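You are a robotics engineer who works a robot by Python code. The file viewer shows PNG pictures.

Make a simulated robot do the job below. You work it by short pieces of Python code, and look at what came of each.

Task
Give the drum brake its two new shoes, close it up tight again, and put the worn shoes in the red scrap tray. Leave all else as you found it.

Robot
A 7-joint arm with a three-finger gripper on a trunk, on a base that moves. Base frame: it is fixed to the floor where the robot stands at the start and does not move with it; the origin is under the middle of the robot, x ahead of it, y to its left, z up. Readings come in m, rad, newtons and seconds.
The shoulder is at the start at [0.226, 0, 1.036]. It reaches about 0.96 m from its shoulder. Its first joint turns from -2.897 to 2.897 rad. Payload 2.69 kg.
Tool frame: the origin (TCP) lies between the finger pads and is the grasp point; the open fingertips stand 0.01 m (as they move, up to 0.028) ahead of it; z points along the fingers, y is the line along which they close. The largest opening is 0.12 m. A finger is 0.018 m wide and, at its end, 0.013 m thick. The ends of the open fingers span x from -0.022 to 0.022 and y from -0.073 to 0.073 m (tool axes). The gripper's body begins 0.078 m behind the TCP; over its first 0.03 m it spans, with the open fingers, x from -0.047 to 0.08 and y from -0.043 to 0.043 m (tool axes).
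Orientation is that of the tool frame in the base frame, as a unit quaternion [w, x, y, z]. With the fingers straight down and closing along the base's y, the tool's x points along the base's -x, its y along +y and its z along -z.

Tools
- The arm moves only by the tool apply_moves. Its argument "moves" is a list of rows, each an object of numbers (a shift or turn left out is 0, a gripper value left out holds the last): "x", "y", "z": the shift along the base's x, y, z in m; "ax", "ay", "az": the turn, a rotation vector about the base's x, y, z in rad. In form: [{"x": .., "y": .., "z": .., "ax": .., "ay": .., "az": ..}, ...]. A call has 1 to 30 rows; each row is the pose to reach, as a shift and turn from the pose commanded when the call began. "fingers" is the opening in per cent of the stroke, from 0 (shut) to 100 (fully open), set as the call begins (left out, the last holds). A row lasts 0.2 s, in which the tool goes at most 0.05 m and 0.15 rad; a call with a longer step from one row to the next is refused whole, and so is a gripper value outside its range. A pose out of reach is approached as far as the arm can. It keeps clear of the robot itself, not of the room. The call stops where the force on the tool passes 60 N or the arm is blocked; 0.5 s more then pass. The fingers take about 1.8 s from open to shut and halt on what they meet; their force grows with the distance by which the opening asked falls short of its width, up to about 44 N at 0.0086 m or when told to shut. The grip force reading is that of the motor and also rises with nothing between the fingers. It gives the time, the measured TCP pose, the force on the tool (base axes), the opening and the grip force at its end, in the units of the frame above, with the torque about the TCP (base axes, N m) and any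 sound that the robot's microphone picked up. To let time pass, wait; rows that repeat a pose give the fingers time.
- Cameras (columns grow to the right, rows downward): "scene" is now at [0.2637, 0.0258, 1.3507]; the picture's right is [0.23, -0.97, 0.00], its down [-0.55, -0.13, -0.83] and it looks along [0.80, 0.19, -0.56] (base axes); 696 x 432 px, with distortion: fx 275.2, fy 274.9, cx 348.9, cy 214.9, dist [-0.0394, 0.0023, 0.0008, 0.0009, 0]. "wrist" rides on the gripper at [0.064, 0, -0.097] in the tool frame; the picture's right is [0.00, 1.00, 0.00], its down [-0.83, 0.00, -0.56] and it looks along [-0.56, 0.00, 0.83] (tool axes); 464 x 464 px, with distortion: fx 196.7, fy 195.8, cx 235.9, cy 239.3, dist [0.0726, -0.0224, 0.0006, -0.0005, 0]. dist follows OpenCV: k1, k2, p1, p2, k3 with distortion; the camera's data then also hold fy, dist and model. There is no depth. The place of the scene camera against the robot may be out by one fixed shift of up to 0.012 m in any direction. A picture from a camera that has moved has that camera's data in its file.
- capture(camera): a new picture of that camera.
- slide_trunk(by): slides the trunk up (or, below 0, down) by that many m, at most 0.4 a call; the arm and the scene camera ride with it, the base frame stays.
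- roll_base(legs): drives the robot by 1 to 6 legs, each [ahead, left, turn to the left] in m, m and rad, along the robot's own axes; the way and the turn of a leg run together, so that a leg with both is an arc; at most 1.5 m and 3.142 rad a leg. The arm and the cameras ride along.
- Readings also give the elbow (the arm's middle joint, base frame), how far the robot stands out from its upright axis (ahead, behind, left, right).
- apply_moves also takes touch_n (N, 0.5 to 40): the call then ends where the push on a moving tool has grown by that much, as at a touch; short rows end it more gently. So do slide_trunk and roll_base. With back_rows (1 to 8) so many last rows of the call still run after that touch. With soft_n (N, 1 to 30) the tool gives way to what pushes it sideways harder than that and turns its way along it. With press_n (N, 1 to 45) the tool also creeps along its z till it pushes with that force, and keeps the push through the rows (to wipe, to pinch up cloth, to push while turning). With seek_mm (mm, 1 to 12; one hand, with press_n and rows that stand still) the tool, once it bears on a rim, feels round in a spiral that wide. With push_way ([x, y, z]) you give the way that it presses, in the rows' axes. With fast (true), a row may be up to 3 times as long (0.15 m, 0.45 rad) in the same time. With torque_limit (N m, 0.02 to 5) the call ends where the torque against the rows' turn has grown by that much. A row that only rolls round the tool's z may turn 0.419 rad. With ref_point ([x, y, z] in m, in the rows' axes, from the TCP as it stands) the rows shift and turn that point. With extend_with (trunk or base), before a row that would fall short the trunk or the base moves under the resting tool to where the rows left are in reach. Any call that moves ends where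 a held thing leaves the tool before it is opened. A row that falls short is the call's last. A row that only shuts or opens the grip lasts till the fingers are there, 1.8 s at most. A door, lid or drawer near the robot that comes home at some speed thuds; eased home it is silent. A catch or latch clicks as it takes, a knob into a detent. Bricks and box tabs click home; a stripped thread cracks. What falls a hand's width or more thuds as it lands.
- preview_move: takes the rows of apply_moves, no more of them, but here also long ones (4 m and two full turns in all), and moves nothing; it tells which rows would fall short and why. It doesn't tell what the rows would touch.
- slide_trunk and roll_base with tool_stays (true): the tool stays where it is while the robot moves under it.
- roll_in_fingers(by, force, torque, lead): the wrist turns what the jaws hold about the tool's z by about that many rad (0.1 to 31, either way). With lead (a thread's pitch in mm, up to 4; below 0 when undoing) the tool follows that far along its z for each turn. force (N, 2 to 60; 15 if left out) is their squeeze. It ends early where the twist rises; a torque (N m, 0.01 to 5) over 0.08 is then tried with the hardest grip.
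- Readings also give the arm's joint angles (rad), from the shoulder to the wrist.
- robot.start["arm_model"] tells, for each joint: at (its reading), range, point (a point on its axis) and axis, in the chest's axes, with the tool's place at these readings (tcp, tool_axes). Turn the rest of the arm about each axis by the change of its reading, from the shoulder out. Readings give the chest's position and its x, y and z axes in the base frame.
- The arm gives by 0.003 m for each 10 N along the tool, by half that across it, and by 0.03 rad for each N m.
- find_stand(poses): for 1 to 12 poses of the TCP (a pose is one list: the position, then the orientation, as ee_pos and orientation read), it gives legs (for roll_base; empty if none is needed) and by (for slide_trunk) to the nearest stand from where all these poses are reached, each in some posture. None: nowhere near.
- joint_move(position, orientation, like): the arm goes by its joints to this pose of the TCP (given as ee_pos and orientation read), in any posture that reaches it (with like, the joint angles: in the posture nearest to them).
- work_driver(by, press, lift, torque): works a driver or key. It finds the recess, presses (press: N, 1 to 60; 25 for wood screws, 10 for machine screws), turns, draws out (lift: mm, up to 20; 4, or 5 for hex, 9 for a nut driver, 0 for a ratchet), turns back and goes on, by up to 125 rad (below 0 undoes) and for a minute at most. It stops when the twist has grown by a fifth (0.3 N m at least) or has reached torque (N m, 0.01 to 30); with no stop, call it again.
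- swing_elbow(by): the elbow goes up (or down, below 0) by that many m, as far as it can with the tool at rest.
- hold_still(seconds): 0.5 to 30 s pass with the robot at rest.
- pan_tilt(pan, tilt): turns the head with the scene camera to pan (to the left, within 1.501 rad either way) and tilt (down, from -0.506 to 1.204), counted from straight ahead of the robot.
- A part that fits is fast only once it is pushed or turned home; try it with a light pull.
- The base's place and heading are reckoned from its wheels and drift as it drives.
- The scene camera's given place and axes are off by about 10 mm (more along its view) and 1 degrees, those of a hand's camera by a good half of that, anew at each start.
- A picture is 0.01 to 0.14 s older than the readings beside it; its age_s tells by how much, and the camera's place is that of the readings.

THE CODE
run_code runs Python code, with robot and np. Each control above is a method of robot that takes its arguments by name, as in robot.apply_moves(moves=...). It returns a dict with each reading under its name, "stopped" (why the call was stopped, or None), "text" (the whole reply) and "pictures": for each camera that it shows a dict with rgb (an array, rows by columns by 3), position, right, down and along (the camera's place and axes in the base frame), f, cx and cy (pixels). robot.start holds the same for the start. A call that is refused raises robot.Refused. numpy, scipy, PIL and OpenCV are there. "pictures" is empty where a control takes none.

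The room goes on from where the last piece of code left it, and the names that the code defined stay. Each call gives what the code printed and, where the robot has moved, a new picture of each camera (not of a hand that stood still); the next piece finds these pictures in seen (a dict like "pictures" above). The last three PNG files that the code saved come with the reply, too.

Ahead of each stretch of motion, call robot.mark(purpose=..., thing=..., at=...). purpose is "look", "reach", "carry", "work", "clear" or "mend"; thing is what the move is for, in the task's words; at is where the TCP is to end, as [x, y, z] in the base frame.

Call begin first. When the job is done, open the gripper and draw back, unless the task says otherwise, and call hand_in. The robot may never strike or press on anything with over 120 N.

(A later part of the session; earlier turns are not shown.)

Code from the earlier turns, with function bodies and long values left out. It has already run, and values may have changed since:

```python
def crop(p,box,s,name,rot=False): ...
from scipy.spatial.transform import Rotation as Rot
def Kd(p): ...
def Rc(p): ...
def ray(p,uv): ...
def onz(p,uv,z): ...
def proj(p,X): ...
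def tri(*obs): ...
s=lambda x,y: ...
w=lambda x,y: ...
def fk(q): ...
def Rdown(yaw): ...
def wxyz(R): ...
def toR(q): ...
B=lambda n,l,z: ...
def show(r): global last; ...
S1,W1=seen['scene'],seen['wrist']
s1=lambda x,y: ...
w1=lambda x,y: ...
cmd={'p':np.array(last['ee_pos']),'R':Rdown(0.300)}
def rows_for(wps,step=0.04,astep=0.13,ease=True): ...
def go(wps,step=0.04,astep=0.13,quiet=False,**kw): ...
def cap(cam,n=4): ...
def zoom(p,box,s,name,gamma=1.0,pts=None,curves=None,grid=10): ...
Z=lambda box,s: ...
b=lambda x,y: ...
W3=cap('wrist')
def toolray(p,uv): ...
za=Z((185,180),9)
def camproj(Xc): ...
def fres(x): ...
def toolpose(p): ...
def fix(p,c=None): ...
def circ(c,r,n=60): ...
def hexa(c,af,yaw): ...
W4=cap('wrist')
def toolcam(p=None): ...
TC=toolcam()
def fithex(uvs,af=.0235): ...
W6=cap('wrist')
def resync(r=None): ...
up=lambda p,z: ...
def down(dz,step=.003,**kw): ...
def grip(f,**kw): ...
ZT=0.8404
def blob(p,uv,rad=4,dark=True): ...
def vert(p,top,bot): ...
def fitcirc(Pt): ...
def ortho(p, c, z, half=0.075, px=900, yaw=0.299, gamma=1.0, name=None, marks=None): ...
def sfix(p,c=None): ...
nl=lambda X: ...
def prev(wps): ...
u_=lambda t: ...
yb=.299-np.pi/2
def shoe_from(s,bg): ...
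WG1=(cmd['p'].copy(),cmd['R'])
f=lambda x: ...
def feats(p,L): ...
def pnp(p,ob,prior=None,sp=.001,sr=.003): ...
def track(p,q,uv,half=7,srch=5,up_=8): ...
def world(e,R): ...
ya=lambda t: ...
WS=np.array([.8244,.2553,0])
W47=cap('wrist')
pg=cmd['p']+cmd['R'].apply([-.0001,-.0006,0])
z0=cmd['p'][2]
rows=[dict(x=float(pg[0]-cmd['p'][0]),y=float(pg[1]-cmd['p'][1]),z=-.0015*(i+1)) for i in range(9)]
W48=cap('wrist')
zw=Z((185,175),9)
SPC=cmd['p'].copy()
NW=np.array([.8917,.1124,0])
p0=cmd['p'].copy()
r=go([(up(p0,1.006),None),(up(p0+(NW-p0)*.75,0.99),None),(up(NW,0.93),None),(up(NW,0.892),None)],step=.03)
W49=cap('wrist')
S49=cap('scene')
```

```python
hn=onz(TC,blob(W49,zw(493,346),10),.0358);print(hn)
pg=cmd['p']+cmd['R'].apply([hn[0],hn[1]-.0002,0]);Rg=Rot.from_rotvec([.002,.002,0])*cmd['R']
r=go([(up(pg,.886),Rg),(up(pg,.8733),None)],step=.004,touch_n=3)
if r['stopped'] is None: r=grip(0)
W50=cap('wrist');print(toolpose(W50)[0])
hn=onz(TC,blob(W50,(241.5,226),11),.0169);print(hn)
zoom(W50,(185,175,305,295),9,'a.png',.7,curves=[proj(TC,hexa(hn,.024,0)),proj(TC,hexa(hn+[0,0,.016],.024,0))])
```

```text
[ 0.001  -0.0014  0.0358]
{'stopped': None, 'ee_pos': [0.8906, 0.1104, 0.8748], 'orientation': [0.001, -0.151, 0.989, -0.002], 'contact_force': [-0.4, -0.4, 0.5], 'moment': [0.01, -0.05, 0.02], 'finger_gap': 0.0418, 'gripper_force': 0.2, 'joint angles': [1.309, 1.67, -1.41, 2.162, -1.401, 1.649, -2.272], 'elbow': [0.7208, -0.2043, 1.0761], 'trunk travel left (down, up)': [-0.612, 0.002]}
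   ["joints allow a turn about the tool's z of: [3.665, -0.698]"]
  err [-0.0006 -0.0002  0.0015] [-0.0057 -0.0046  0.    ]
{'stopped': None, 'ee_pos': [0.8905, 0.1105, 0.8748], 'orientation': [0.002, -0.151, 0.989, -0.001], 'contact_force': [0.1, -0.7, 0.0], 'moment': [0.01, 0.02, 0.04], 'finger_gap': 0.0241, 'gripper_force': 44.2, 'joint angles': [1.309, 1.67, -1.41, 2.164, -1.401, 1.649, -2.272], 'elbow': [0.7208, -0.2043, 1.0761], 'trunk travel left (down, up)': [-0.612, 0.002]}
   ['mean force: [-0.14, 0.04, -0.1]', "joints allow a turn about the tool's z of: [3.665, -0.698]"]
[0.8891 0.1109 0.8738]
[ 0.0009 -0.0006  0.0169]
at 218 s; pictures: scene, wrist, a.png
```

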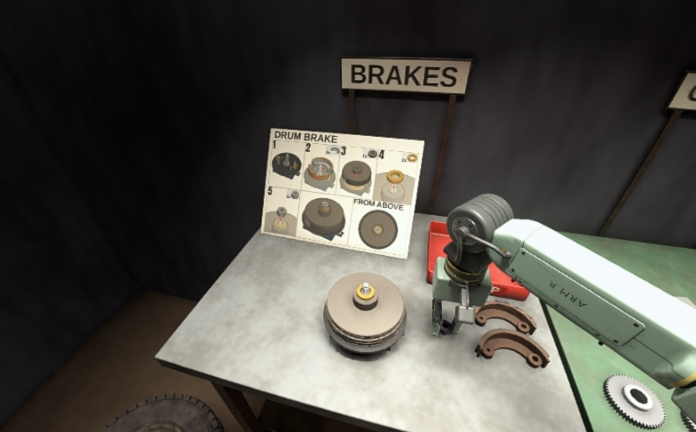

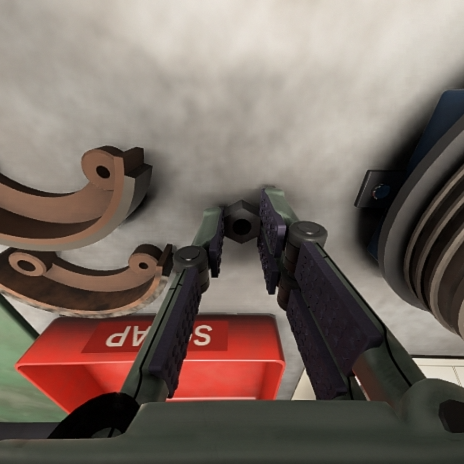

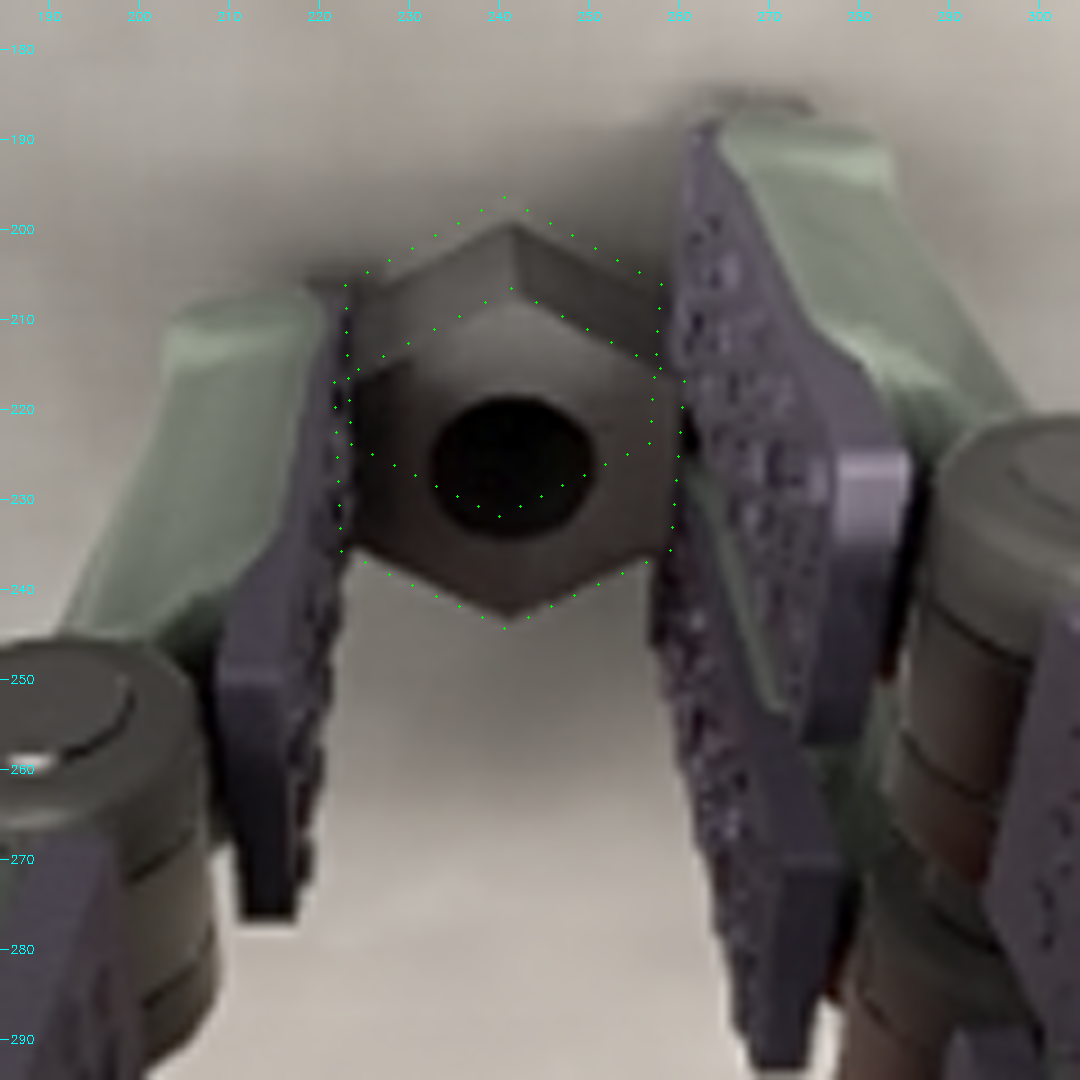

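```python
NS=SPC+Rdown(.303).apply([.0001,.0005,0]);p0=cmd['p'].copy();cmd['p'][2]+=.0007
robot.mark(purpose='carry',thing='hub nut of the drum brake',at=list(up(NS,.981)))
r=go([(up(p0,0.945),None),(up(p0+(NS-p0)*.35,1.005),None),(up(NS,1.014),Rot.from_rotvec([.001,.001,0])*Rdown(.303)),(up(NS,0.994),None)],step=.03)
W51=cap('wrist');S51=cap('scene');print(toolpose(W51)[0])
from scipy.ndimage import map_coordinates,gaussian_filter
def edgefit(p,c,rad,angs,w=3.):
    g=gaussian_filter(p['rgbf'].mean(2),.5);pts=[]
    for t in angs:
        a_,b_=proj(TC,[np.array(c)+rad*u_(t),np.array(c)+(rad+.001)*u_(t)]);d=(b_-a_)/np.linalg.norm(b_-a_)
        s_=np.arange(-w,w,.1);v=map_coordinates(g,[a_[1]+s_*d[1],a_[0]+s_*d[0]],order=3);k=np.argmax(np.gradient(v));pts.append(a_+s_[k]*d)
    return np.array(pts)
angs=np.radians(np.r_[np.arange(50,100,5),-np.arange(50,100,5),np.arange(172,190,3)])
for nm,p,z in [('W48',W48,.9600),('W47',W47,.9703),('W4',W4,.9708),('W6',W6,.9896),('W3',W3,1.0083),('W51',W51,.994)]:
    E=edgefit(p,[0,0,z-.9115],.0715,angs);print(nm,fitcirc([onz(TC,u,z-.9115) for u in E]))
zoom(W51,(150,70,335,265),5.5,'a.png',.7,pts=E);zoom(S51,(325,240,410,325),11,'c.png',.6)
```

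```text
{'stopped': None, 'ee_pos': [0.8236, 0.2548, 0.9934], 'orientation': [0.001, -0.151, 0.989, -0.002], 'contact_force': [-0.3, -0.2, 0.5], 'moment': [0.0, 0.0, 0.0], 'finger_gap': 0.0241, 'gripper_force': 43.9, 'joint angles': [0.96, 1.937, -1.213, 2.101, -1.077, 1.674, -1.908], 'elbow': [0.7795, -0.0987, 1.1773], 'trunk travel left (down, up)': [-0.612, 0.002]}
   ["joints allow a turn about the tool's z of: [4.887, -1.222]"]
  err [-0.0008 -0.0004 -0.0006] [-0.0047 -0.0036  0.    ]
[0.8238 0.2562 0.9933]
W48 (array([0.0009, 0.0004, 0.0716]), np.float64(0.0007833072066200653))
W47 (array([ 0.    , -0.0002,  0.072 ]), np.float64(0.0008491577729077271))
W4 (array([-0.0013, -0.0003,  0.0724]), np.float64(0.0017709744855248372))
W6 (array([ 0.0022, -0.0001,  0.0721]), np.float64(0.0004599651137811023))
W3 (array([-0.0015, -0.0002,  0.072 ]), np.float64(0.00516363079759552))
W51 (array([ 0.    , -0.0004,  0.0724]), np.float64(0.0007150645971334413))
at 221 s; pictures: scene, wrist, a.png, c.png
```

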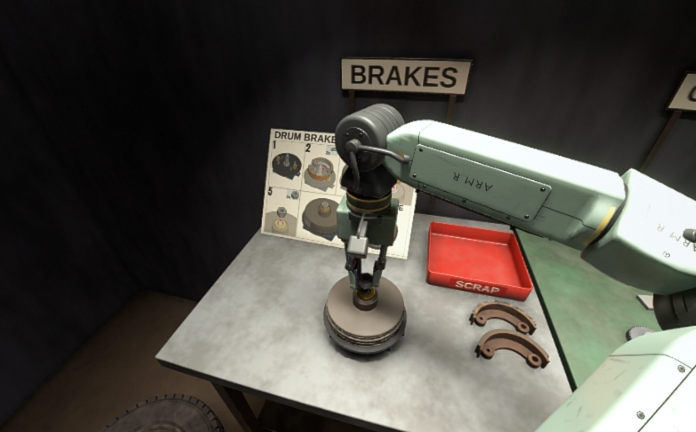

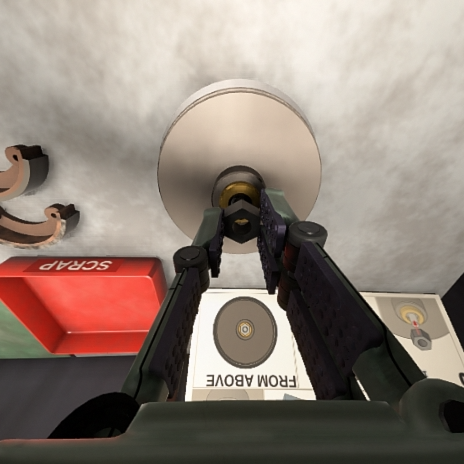

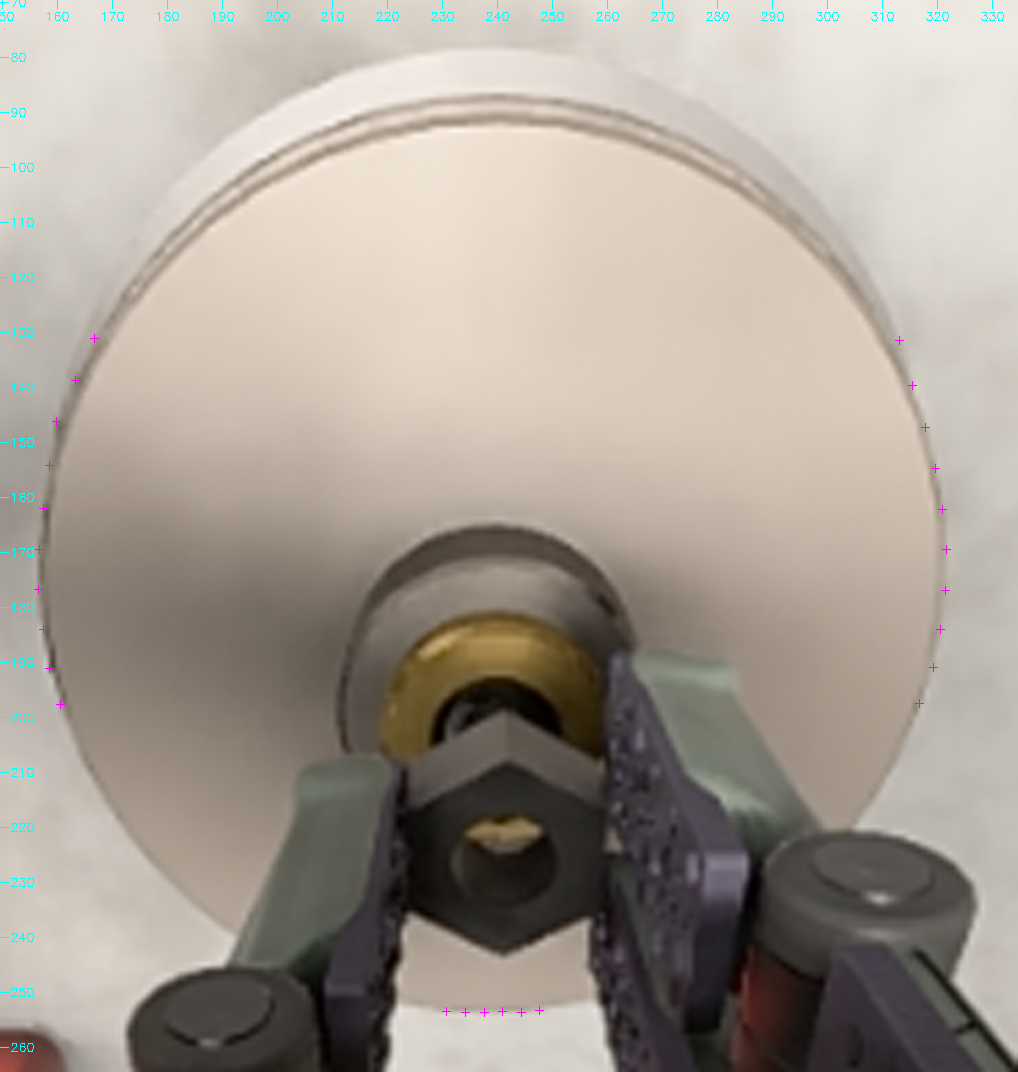

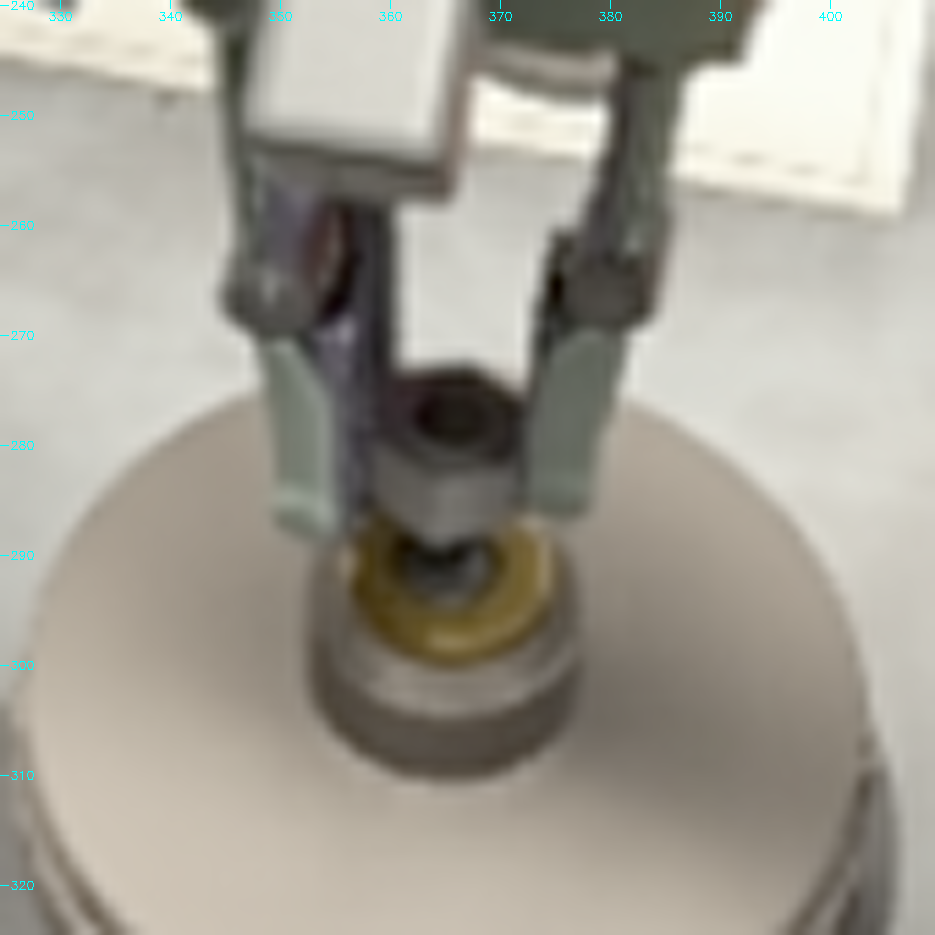

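```python
dv=cmd['R'].apply([-.0005,-.0003,0]);z0=cmd['p'][2]
rows=[dict(x=float(dv[0]),y=float(dv[1]),z=-.0015*(i+1),ax=.002,ay=.001) for i in range(13)]
r=robot.apply_moves(moves=rows,touch_n=4);show(r)
cmd['p']=up(cmd['p']+dv,r['ee_pos'][2] if r['stopped'] else z0-.0195);cmd['R']=Rot.from_rotvec([.002,.001,0])*cmd['R']
W52=cap('wrist');S52=cap('scene');print(toolpose(W52)[0])
z=cmd['p'][2];print(fitcirc([onz(TC,u,z-.9115) for u in edgefit(W52,[0,0,z-.9115],.0715,angs)]))
zoom(W52,(185,175,305,295),9,'a.png',.5);zoom(S52,(325,240,410,325),11,'c.png',.6)
```

```text
{'stopped': "stopped in row 11: the force on the tool changed by as much as was asked; the commanded pose now lies on the row's line, as far along as the tool got", 'ee_pos': [0.8234, 0.2555, 0.9793], 'orientation': [0.0, -0.151, 0.988, -0.002], 'contact_force': [-3.8, -1.2, 0.8], 'moment': [-0.04, 0.07, -0.01], 'finger_gap': 0.0241, 'gripper_force': 43.7, 'joint angles': [0.96, 1.922, -1.237, 2.121, -1.1, 1.656, -1.901], 'elbow': [0.7822, -0.1004, 1.1681], 'trunk travel left (down, up)': [-0.612, 0.001]}
   ["joints allow a turn about the tool's z of: [4.887, -1.222]", "stopped in row 11: the force on the tool changed by as much as was asked; the commanded pose now lies on the row's line, as far along as the tool got"]
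[0.823  0.2561 0.9797]
(array([-0.0002, -0.0002,  0.0718]), np.float64(0.00045609193277024174))
at 223 s; pictures: scene, wrist, a.png, c.png
```

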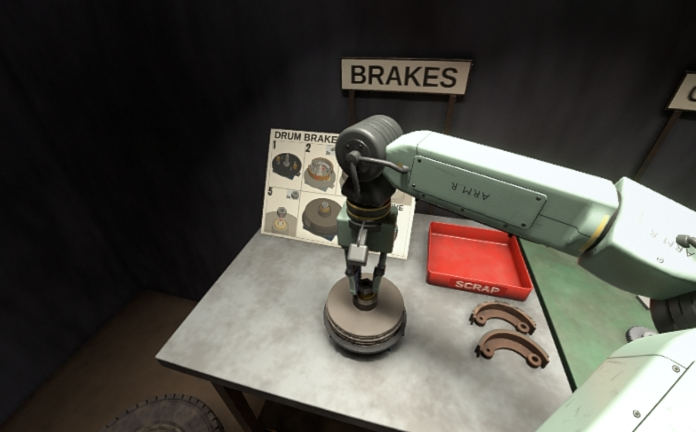

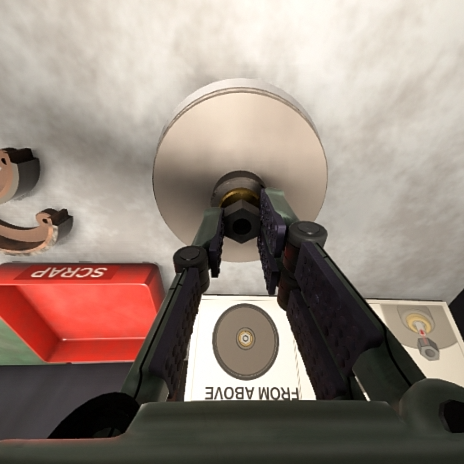

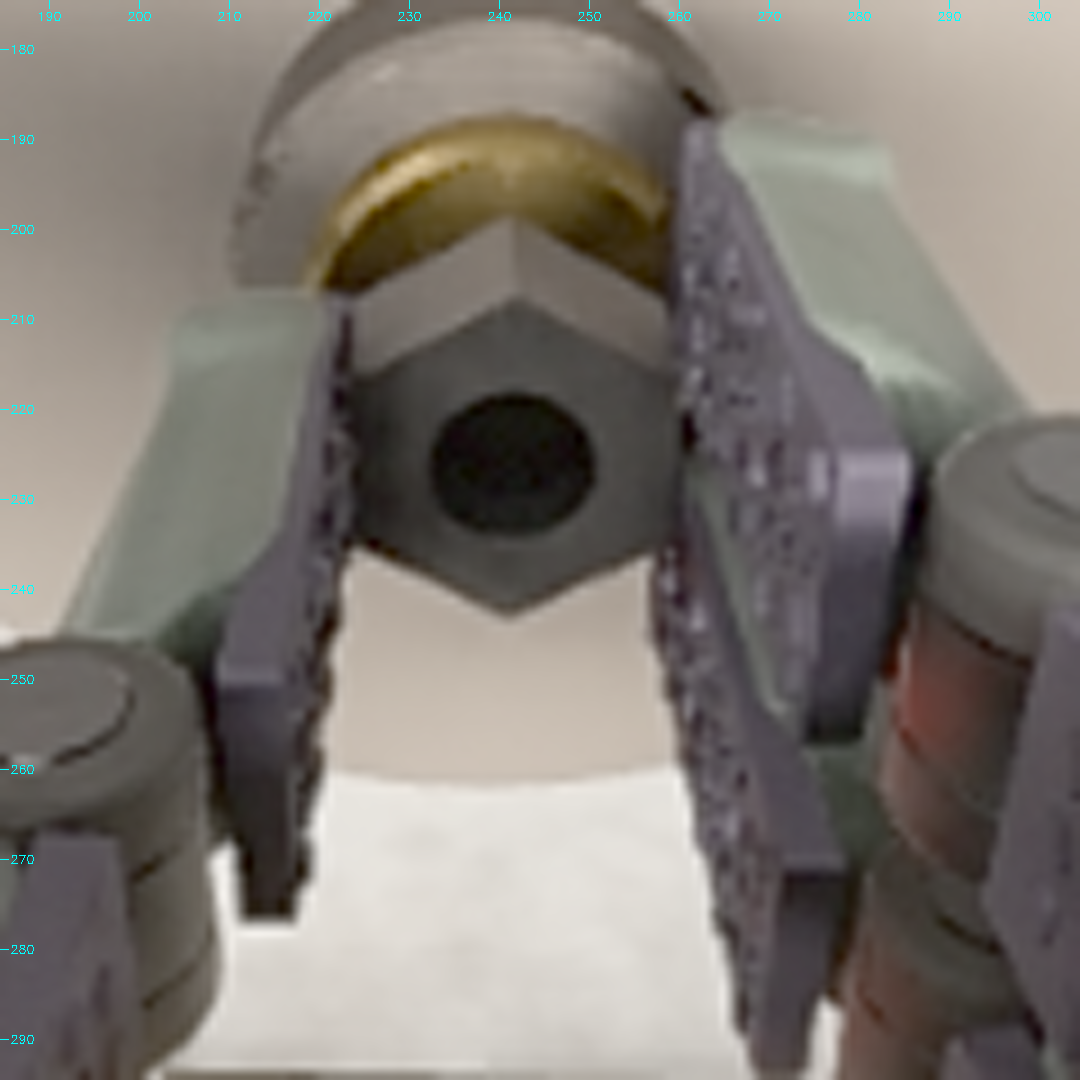

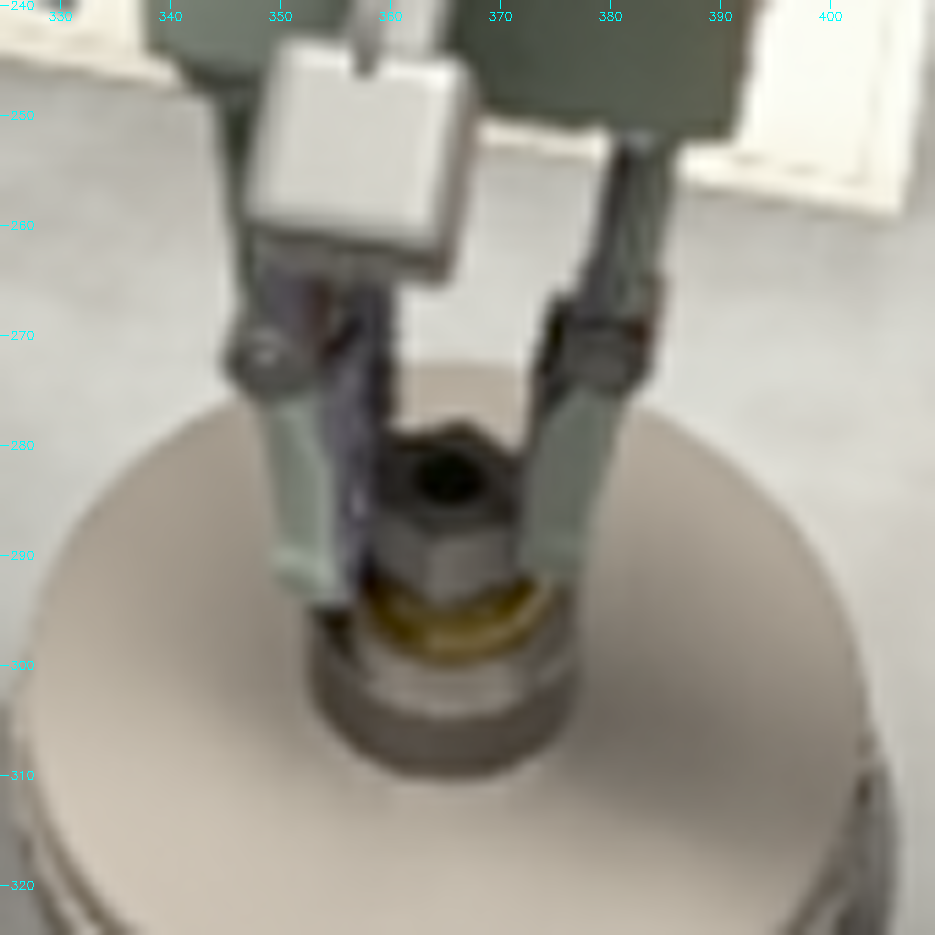

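```python
robot.mark(purpose='work',thing='hub nut of the drum brake',at=list(up(NS,.976)))
r=robot.apply_moves(moves=[dict(x=-.0005,y=-.00015,z=-.0005)]);show(r)
r=robot.roll_in_fingers(by=12.57,force=20,torque=0.3,lead=1.75);show(r)
W53=cap('wrist');S53=cap('scene');print(toolpose(W53)[0])
zoom(W53,(185,175,305,295),9,'a.png',.5);zoom(S53,(325,240,410,325),11,'c.png',.6)
```

```text
{'stopped': None, 'ee_pos': [0.8234, 0.2555, 0.9793], 'orientation': [0.0, -0.151, 0.988, -0.002], 'contact_force': [-2.7, -1.7, 0.0], 'moment': [-0.07, 0.06, -0.03], 'finger_gap': 0.0241, 'gripper_force': 43.9, 'joint angles': [0.96, 1.922, -1.237, 2.121, -1.1, 1.656, -1.901], 'elbow': [0.7822, -0.1004, 1.1681], 'trunk travel left (down, up)': [-0.612, 0.001]}
   ["joints allow a turn about the tool's z of: [4.887, -1.222]"]
{'stopped': None, 'ee_pos': [0.8253, 0.2566, 0.9778], 'orientation': [0.0, 0.989, 0.151, -0.002], 'contact_force': [0.0, -0.2, 0.0], 'moment': [-0.04, 0.03, 0.03], 'finger_gap': 0.0373, 'gripper_force': 0.1, 'joint angles': [0.97, 1.941, -1.257, 2.121, -1.089, 1.625, 1.222], 'elbow': [0.7798, -0.1006, 1.1773], 'trunk travel left (down, up)': [-0.613, 0.0]}
   ['mean force: [-0.08, 0.18, 0.05]', 'fingers rolled: 12.566', 'strokes: 6']
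[0.8252 0.2552 0.9759]
at 255 s; pictures: scene, wrist, a.png, c.png
```

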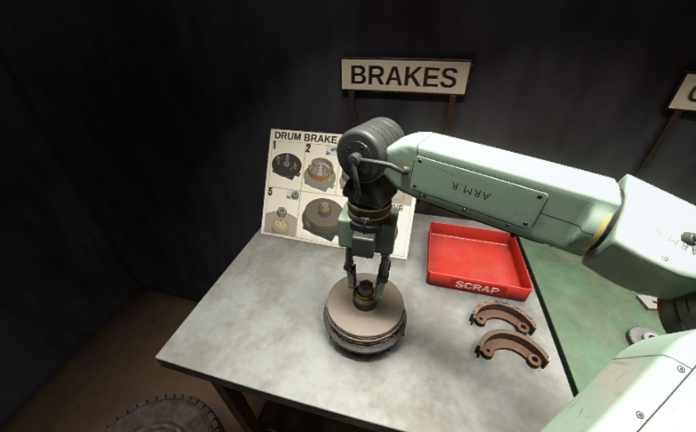

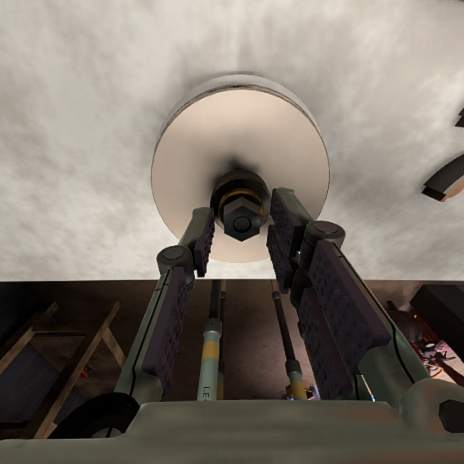

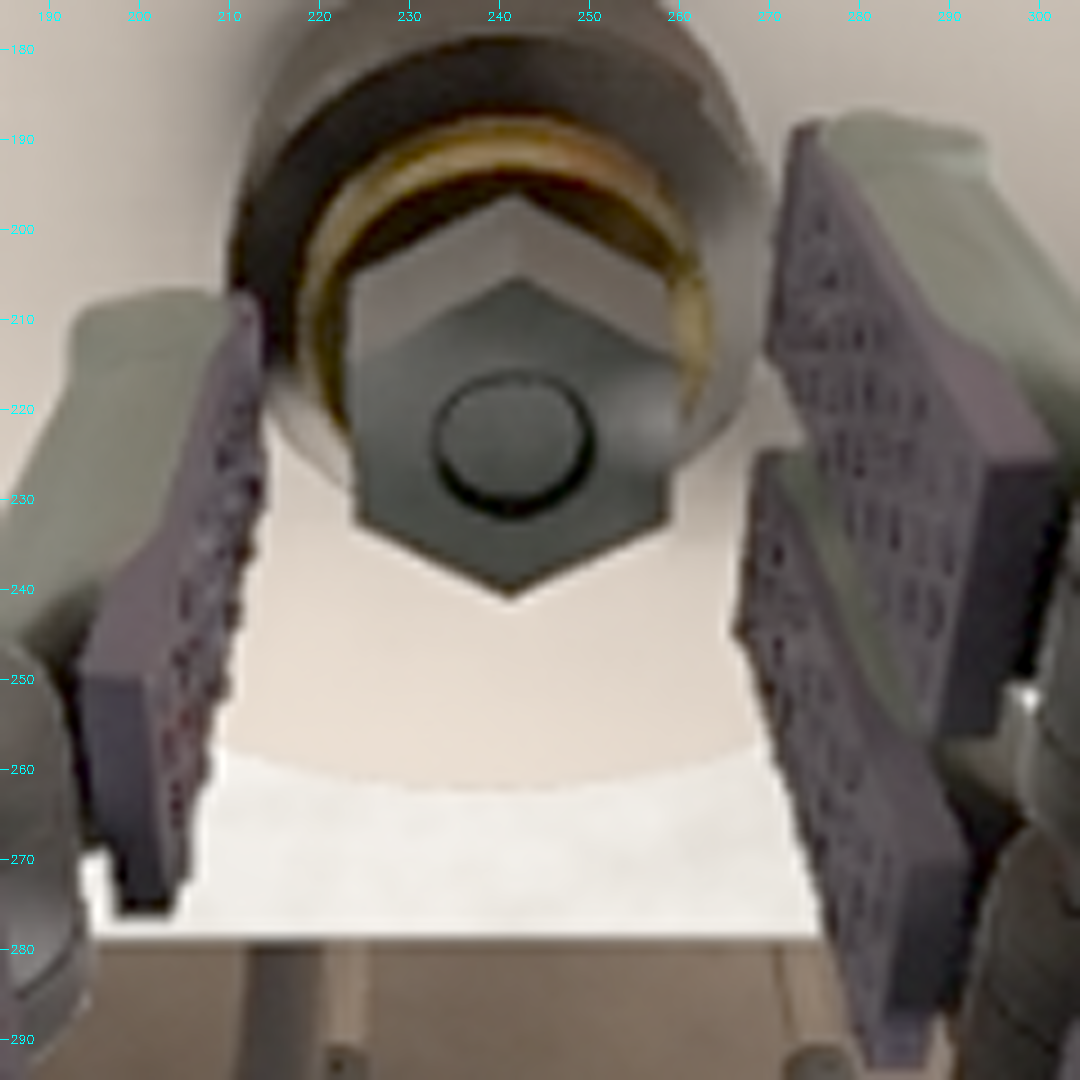

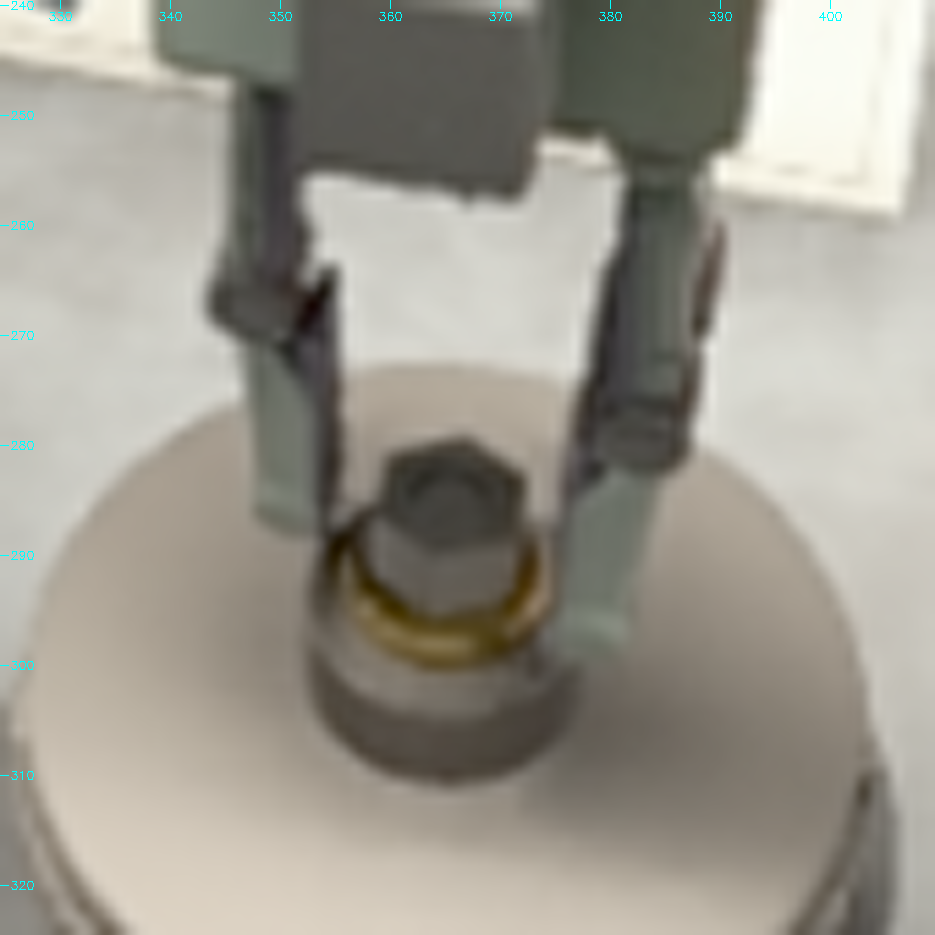

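```python
robot.mark(purpose='work',thing='hub nut of the drum brake',at=list(up(NS,.973)))
r=robot.roll_in_fingers(by=18,force=20,torque=1.0,lead=2.0);show(r)
W54=cap('wrist');S54=cap('scene');print(toolpose(W54)[0],(toR(r['orientation'])*Rdown(0).inv()).as_euler('xyz'))
zoom(W54,(185,175,305,295),9,'a.png',.5);zoom(S54,(325,240,410,325),11,'c.png',.6);zoom(W4,(185,175,305,295),9,'b.png',.5)
```

```text
{'stopped': 'it turns too hard, or the strokes slip, at about 0.79 N m', 'ee_pos': [0.8233, 0.2554, 0.9742], 'orientation': [-0.002, 0.947, 0.322, -0.009], 'contact_force': [0.1, -0.2, -0.1], 'moment': [0.01, -0.03, 0.02], 'finger_gap': 0.0367, 'gripper_force': 0.0, 'joint angles': [0.894, 1.744, -1.171, 2.117, -1.187, 1.812, 0.956], 'elbow': [0.807, -0.092, 1.111], 'trunk travel left (down, up)': [-0.613, 0.0]}
   ['mean force: [0.1, -0.13, -0.11]', 'fingers rolled: 13.038', 'strokes: 8', 'stopped: it turns too hard, or the strokes slip, at about 0.79 N m']
[0.8229 0.2561 0.9738] [-0.0096 -0.0157 -2.486 ]
at 303 s; pictures: scene, wrist, a.png, c.png, b.png
```

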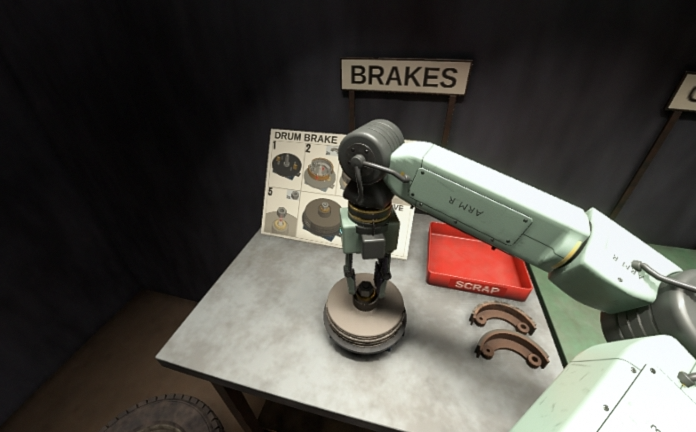

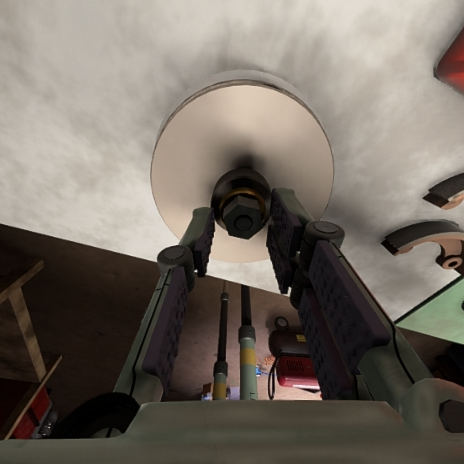

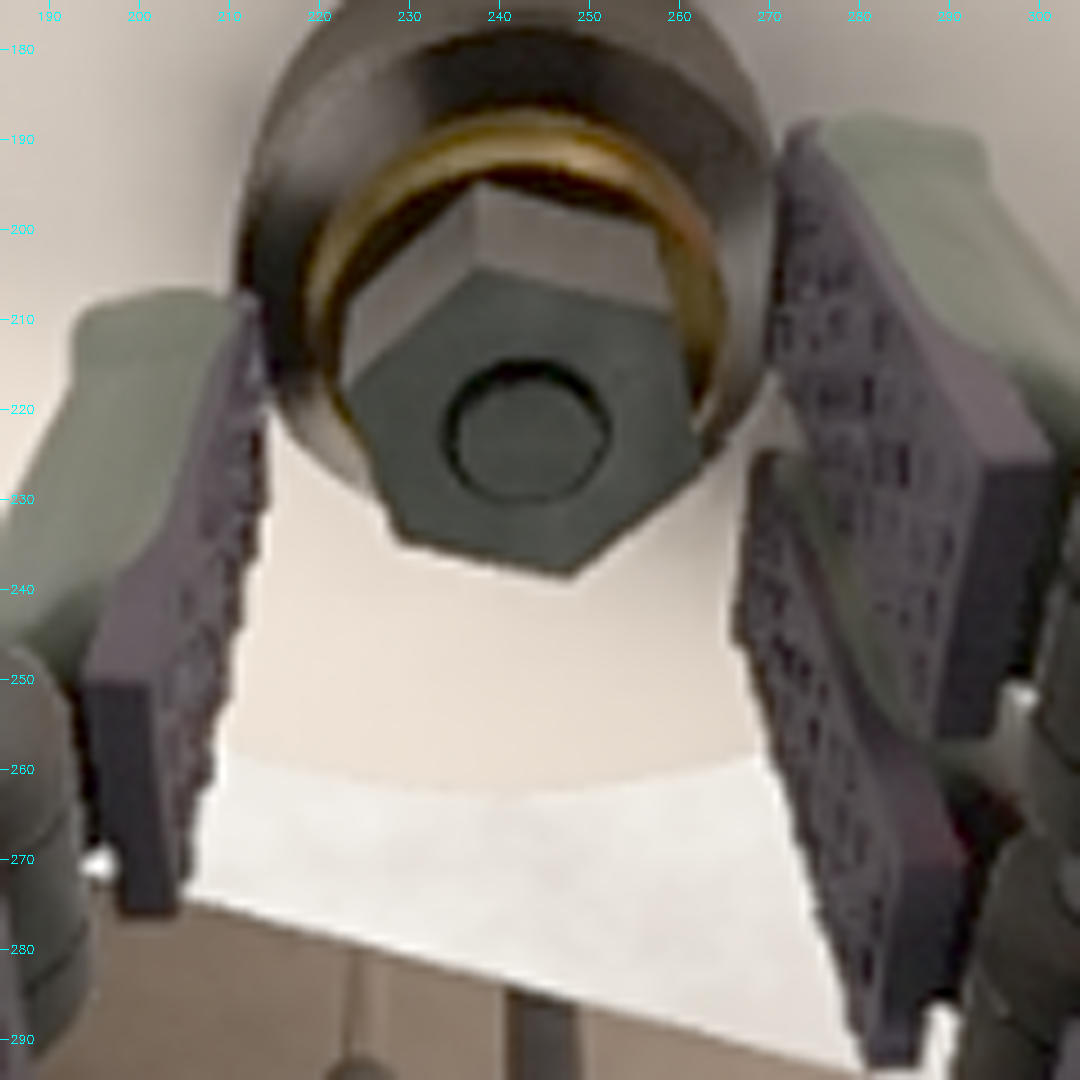

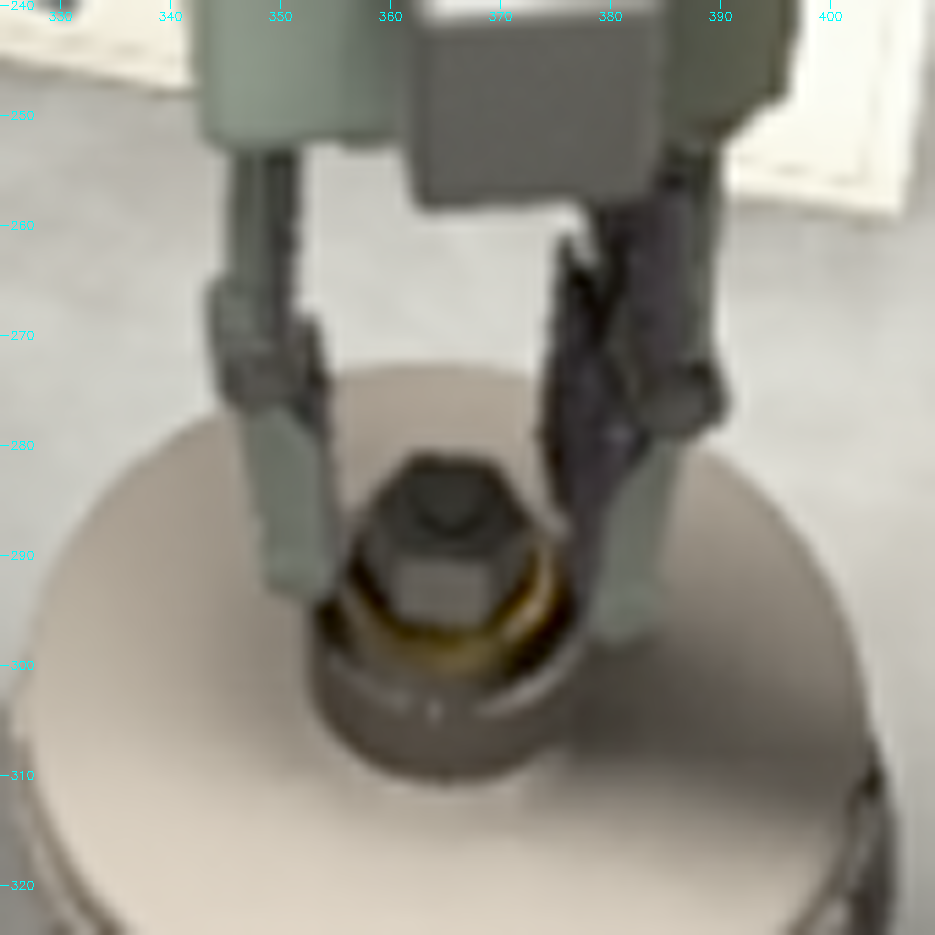

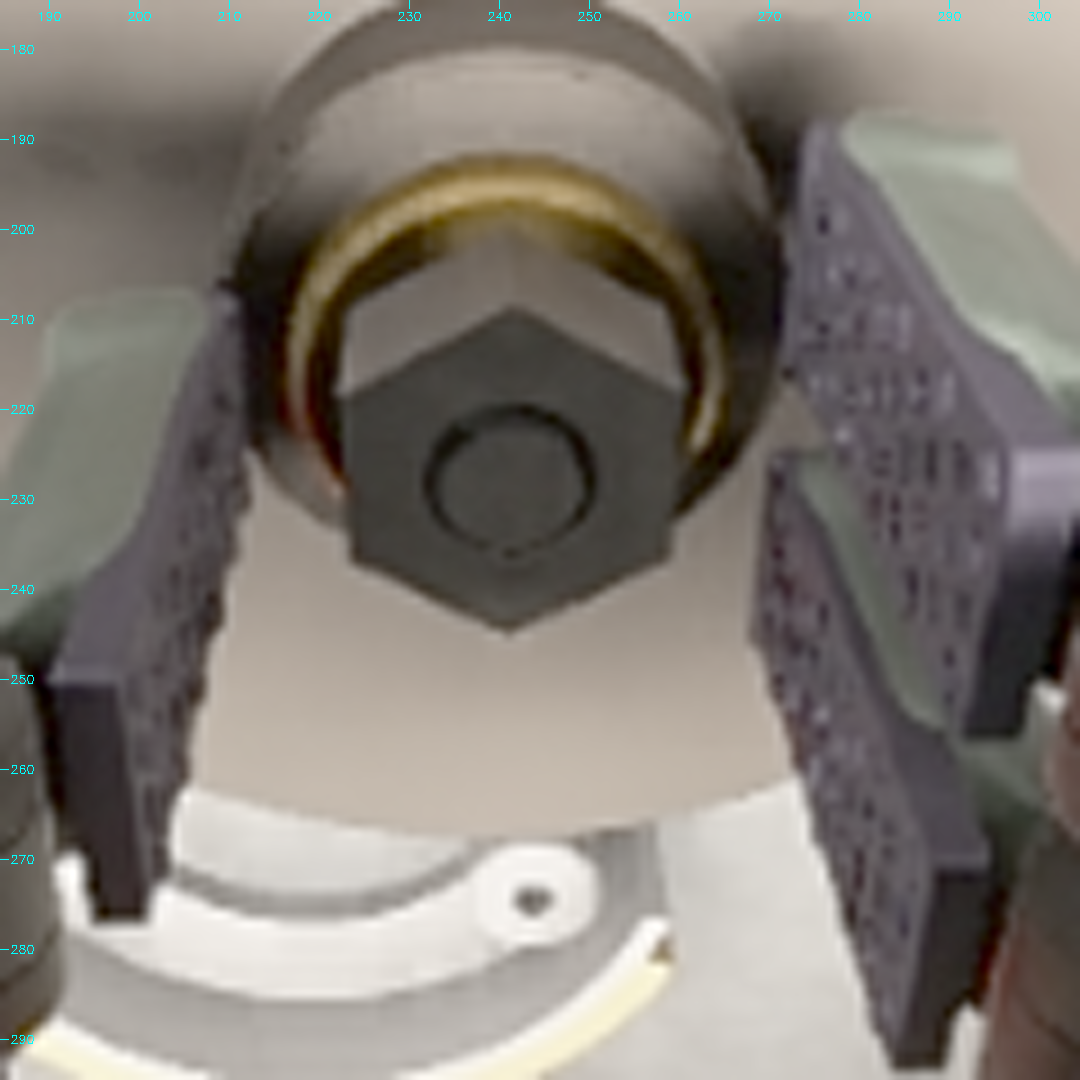

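```python
print('tray top',[nl(onz(sfix(S54),u,ZT+.04)) for u in [(430,220.5),(513,232.5),(532,287),(428,271)]])
e_,R_=toolpose(W54);cmd['p']=(e_+np.array(last['ee_pos']))/2;cmd['R']=Rot.concatenate([R_,toR(last['orientation'])]).mean()
p0=cmd['p'].copy();g=WG1[0]
robot.mark(purpose='clear',thing='hub nut of the drum brake',at=list(up(p0,1.0)))
r=go([(up(p0,1.0),None)],step=.03)
robot.mark(purpose='reach',thing='far worn shoe',at=list(g))
r=go([(up(p0+(g-p0)*.45,.995),Rdown(-1.9)),(up(g,.935),Rdown(yb)),(up(g,.90),None)],step=.03,fingers=17)
W55=cap('wrist');S55=cap('scene');print(toolpose(W55)[0])
u=blob(W55,(180.5,150.6),8);print(u,onz(TC,u,.0466))
zoom(W55,(135,100,315,290),5,'a.png',.8,pts=[u]);zoom(S55,(340,265,395,320),17,'c.png',.8);zoom(S1,(340,265,395,320),17,'b.png',.8)
```

```text
tray top [array([ 1.2009, -0.1216,  0.8804]), array([ 1.1984, -0.3424,  0.8804]), array([ 1.0044, -0.3395,  0.8804]), array([ 1.0002, -0.1188,  0.8804])]
{'stopped': None, 'ee_pos': [0.8244, 0.2559, 0.9988], 'orientation': [-0.002, 0.947, 0.322, -0.009], 'contact_force': [0.4, 0.1, -0.2], 'moment': [0.01, 0.03, -0.02], 'finger_gap': 0.0367, 'gripper_force': 0.0, 'joint angles': [0.915, 1.834, -1.154, 2.08, -1.108, 1.787, 0.922], 'elbow': [0.8003, -0.0937, 1.1445], 'trunk travel left (down, up)': [-0.613, 0.0]}
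   ["joints allow a turn about the tool's z of: [2.269, -4.014]"]
  err [ 0.0013  0.0002 -0.0012] [-0.001  -0.001  -0.0023]
{'stopped': None, 'ee_pos': [0.9955, 0.0268, 0.9016], 'orientation': [0.001, 0.595, 0.804, -0.003], 'contact_force': [-0.2, 0.4, -0.4], 'moment': [0.0, -0.01, 0.02], 'finger_gap': 0.0199, 'gripper_force': 0.1, 'joint angles': [1.297, 1.695, -1.417, 1.768, -1.419, 1.702, -1.073], 'elbow': [0.7205, -0.2011, 1.0844], 'trunk travel left (down, up)': [-0.613, 0.0]}
   ["joints allow a turn about the tool's z of: [4.189, -1.92]"]
  err [0.0011 0.0007 0.0016] [-0.006   0.002  -0.0024]
[0.9948 0.026  0.9014]
[179.1866 151.0935] [ 0.0396 -0.0399  0.0466]
at 307 s; pictures: scene, wrist, a.png, c.png, b.png
```

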